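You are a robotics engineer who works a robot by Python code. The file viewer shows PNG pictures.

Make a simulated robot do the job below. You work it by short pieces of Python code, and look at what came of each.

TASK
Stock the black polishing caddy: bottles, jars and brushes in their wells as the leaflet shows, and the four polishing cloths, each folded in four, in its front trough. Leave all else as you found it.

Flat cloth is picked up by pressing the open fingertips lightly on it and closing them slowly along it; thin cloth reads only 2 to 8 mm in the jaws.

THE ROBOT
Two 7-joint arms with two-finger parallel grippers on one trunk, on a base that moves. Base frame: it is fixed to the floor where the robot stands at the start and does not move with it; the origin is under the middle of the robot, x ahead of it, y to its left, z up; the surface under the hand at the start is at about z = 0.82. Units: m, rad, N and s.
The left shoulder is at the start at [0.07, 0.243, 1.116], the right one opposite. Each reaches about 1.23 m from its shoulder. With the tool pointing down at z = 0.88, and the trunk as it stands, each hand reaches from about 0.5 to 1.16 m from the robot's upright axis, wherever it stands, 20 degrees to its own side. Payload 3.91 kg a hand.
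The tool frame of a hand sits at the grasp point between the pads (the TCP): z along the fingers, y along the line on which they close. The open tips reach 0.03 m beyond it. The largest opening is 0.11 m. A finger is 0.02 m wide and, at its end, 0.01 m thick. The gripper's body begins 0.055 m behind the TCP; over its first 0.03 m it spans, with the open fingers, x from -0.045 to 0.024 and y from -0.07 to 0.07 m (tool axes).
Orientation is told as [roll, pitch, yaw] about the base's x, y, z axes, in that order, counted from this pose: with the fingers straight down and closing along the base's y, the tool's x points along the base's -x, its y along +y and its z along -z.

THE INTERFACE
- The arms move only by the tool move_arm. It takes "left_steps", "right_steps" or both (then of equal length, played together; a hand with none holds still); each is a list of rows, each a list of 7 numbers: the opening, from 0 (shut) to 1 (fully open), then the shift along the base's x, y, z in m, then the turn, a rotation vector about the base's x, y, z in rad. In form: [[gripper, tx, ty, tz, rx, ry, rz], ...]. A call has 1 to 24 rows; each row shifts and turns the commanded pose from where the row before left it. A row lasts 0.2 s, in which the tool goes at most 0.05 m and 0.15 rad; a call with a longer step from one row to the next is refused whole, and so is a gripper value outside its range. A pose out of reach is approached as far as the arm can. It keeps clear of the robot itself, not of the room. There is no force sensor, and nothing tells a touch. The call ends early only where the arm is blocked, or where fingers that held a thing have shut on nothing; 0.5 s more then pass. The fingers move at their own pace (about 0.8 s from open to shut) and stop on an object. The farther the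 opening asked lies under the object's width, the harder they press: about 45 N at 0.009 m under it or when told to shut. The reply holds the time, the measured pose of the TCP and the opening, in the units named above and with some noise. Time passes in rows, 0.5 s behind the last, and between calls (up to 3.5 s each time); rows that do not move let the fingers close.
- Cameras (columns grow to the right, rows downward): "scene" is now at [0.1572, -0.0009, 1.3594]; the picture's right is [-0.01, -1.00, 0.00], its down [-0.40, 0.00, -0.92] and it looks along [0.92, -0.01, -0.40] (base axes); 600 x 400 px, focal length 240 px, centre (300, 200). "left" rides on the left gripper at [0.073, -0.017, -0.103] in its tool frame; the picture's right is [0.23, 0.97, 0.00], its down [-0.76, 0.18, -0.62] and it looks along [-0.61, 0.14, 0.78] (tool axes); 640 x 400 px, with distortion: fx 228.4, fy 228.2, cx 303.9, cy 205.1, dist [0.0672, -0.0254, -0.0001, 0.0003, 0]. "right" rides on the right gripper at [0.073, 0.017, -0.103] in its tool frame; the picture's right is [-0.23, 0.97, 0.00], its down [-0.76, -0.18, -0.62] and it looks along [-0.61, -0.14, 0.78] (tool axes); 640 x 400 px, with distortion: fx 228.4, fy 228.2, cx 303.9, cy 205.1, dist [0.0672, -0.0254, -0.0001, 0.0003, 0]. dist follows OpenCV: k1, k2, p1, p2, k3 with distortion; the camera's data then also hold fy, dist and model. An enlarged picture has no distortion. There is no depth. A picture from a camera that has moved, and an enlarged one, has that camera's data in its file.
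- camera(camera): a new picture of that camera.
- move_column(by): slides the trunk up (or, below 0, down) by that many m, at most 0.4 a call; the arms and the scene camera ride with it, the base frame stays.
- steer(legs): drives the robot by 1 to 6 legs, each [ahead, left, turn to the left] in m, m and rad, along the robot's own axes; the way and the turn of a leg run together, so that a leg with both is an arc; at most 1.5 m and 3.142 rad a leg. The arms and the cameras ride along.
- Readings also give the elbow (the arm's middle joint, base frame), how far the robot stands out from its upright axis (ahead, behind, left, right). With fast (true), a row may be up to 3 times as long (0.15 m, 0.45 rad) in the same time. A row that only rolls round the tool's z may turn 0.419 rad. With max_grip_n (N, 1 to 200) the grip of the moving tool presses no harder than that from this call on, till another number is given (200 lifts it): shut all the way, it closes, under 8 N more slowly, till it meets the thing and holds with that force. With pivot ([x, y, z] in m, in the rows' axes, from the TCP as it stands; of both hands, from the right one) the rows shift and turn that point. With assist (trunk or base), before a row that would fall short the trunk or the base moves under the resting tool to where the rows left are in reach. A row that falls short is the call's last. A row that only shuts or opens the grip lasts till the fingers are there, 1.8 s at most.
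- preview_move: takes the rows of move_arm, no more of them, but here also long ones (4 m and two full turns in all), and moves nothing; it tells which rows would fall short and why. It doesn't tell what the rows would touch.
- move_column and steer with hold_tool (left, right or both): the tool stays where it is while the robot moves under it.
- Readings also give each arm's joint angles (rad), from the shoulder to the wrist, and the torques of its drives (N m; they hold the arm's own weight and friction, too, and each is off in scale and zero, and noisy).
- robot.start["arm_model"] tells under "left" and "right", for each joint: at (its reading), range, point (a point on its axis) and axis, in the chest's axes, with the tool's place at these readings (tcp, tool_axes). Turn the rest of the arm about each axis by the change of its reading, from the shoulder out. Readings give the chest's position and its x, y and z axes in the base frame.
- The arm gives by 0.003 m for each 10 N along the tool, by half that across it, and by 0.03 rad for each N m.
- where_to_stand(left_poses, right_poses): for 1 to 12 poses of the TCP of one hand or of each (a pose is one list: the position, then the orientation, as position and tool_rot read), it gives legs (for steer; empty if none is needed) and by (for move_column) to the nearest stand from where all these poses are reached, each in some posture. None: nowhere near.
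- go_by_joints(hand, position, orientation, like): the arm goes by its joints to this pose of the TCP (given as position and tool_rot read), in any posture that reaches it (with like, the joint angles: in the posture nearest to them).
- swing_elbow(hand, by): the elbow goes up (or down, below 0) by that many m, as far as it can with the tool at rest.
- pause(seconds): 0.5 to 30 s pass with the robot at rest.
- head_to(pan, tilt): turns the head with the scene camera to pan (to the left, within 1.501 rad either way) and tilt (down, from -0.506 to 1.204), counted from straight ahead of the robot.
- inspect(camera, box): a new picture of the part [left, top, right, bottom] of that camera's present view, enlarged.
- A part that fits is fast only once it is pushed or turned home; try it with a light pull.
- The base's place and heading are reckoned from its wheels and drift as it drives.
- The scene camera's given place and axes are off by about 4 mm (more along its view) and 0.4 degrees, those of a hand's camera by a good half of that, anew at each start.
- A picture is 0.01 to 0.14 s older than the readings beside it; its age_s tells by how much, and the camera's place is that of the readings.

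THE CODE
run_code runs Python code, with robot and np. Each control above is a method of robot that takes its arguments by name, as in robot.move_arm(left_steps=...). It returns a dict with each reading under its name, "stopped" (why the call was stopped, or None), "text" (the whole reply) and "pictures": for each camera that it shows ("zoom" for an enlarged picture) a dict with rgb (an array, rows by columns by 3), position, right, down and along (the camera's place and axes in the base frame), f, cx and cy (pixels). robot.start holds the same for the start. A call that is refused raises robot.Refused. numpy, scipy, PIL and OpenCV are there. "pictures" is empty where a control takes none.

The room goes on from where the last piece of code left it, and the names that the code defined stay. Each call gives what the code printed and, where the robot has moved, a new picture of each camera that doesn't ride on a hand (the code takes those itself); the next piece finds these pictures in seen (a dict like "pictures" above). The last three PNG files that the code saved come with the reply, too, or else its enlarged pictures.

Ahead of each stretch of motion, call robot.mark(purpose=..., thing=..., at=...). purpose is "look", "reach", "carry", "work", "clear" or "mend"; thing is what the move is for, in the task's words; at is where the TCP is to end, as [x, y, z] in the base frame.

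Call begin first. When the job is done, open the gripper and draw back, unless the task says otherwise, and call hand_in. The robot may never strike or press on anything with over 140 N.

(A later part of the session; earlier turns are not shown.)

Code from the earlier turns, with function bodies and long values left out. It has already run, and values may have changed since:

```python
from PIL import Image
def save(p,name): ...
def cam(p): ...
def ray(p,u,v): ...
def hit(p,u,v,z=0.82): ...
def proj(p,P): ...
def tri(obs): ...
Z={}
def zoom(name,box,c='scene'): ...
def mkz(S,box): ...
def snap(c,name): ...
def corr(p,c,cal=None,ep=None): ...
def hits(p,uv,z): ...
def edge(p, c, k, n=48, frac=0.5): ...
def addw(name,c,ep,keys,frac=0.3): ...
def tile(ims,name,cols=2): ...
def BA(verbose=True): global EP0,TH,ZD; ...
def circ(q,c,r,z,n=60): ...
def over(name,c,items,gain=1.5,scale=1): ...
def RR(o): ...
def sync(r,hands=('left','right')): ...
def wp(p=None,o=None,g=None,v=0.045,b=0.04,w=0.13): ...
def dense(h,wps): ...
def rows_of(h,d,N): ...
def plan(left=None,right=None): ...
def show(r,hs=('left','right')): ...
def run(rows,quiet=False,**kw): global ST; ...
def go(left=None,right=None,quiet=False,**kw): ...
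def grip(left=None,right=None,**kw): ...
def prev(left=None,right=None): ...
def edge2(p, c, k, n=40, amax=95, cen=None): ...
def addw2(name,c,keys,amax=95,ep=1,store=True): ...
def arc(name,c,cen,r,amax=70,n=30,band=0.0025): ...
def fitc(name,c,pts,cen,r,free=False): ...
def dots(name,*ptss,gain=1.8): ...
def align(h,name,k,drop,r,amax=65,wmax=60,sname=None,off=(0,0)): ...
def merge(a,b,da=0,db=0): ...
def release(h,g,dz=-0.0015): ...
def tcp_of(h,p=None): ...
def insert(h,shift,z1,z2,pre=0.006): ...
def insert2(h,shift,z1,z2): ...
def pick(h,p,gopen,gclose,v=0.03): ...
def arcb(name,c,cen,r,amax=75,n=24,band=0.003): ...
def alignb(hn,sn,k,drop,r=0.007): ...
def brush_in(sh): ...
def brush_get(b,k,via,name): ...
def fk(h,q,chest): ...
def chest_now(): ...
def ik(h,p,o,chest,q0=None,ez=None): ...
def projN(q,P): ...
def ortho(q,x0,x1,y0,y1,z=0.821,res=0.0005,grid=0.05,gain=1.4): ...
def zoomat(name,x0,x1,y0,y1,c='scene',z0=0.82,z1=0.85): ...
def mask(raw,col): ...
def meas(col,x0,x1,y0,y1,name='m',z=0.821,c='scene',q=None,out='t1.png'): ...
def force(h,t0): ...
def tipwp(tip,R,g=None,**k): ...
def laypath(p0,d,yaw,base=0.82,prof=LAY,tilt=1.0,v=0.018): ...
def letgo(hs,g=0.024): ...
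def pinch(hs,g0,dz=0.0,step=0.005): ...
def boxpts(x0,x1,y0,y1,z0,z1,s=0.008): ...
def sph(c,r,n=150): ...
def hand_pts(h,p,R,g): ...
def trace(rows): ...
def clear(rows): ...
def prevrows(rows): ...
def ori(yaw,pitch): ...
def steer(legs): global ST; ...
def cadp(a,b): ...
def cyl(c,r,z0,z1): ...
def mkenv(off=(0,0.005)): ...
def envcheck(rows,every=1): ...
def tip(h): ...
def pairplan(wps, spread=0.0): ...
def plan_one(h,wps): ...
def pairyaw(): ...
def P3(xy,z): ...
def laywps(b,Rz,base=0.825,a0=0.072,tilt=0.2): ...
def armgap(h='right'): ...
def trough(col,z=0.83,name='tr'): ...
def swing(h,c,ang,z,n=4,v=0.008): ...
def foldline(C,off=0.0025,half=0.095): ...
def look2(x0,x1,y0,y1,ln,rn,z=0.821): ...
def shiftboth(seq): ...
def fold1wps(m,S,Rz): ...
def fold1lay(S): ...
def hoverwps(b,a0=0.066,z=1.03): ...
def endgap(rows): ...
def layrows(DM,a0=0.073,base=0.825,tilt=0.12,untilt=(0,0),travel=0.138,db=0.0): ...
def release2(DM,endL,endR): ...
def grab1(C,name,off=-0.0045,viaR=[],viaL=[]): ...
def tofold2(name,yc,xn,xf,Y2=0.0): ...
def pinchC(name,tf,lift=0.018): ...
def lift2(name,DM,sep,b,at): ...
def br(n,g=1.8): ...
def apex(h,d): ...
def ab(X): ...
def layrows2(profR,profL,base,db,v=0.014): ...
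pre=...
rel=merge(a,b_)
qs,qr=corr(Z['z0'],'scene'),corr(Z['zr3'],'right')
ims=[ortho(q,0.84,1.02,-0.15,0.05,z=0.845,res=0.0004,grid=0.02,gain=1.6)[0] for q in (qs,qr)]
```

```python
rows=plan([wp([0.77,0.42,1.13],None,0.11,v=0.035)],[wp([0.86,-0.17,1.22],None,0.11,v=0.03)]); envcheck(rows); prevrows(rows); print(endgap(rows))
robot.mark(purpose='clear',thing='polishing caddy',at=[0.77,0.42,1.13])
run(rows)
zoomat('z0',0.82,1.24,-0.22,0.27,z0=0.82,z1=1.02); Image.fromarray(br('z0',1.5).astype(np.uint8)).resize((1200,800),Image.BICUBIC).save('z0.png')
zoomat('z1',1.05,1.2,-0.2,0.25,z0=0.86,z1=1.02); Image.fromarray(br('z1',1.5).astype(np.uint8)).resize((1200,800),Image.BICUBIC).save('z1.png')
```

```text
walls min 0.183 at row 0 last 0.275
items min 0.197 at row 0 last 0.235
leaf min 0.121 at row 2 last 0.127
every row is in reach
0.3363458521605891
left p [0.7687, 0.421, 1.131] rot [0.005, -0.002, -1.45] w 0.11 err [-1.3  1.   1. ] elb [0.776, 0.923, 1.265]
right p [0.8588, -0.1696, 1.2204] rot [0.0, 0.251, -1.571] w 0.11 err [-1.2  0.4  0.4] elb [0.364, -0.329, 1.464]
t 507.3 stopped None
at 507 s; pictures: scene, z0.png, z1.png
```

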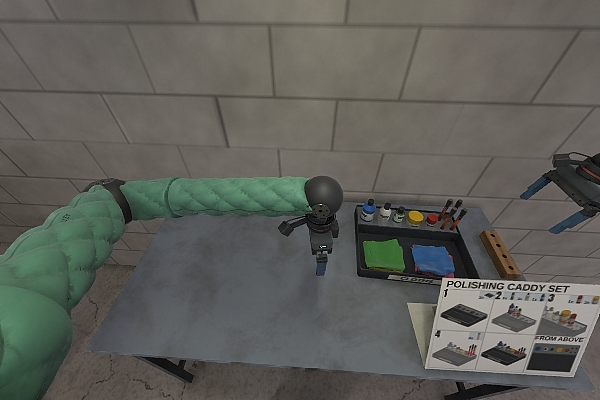

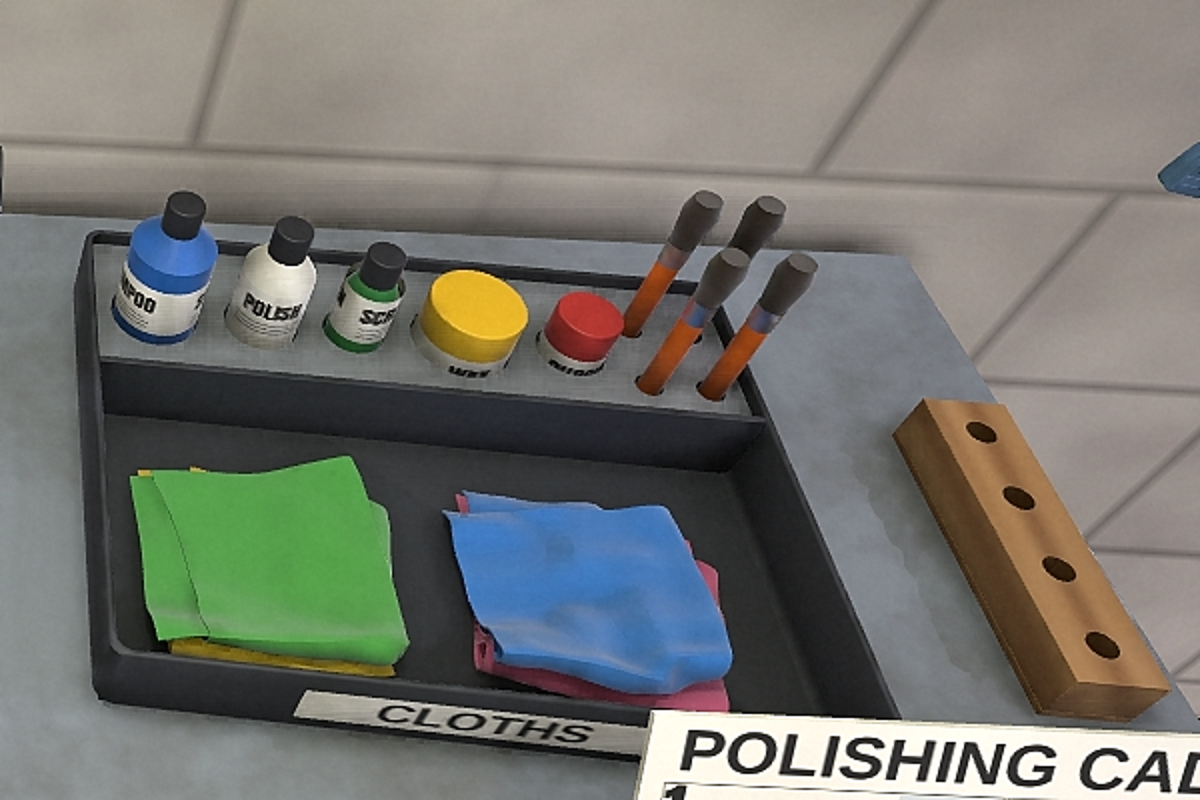

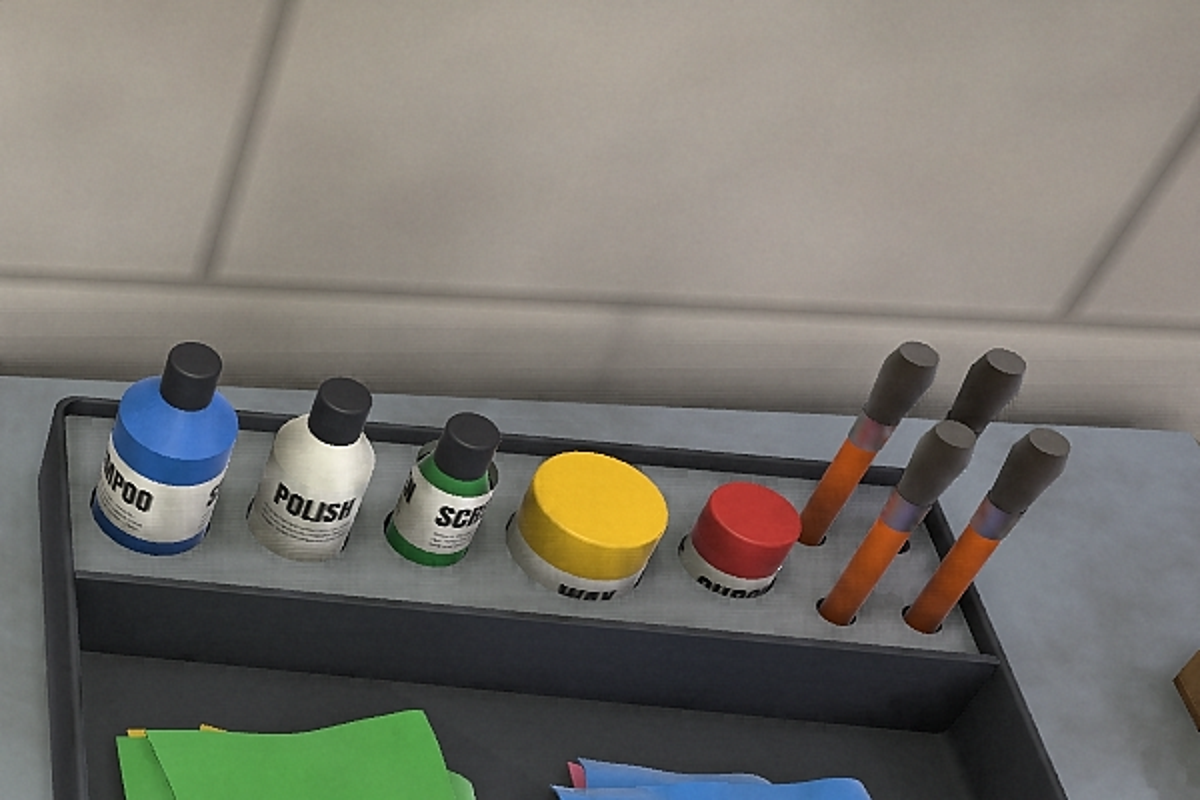

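Request:
hand_in()

```text
Handed in.
```

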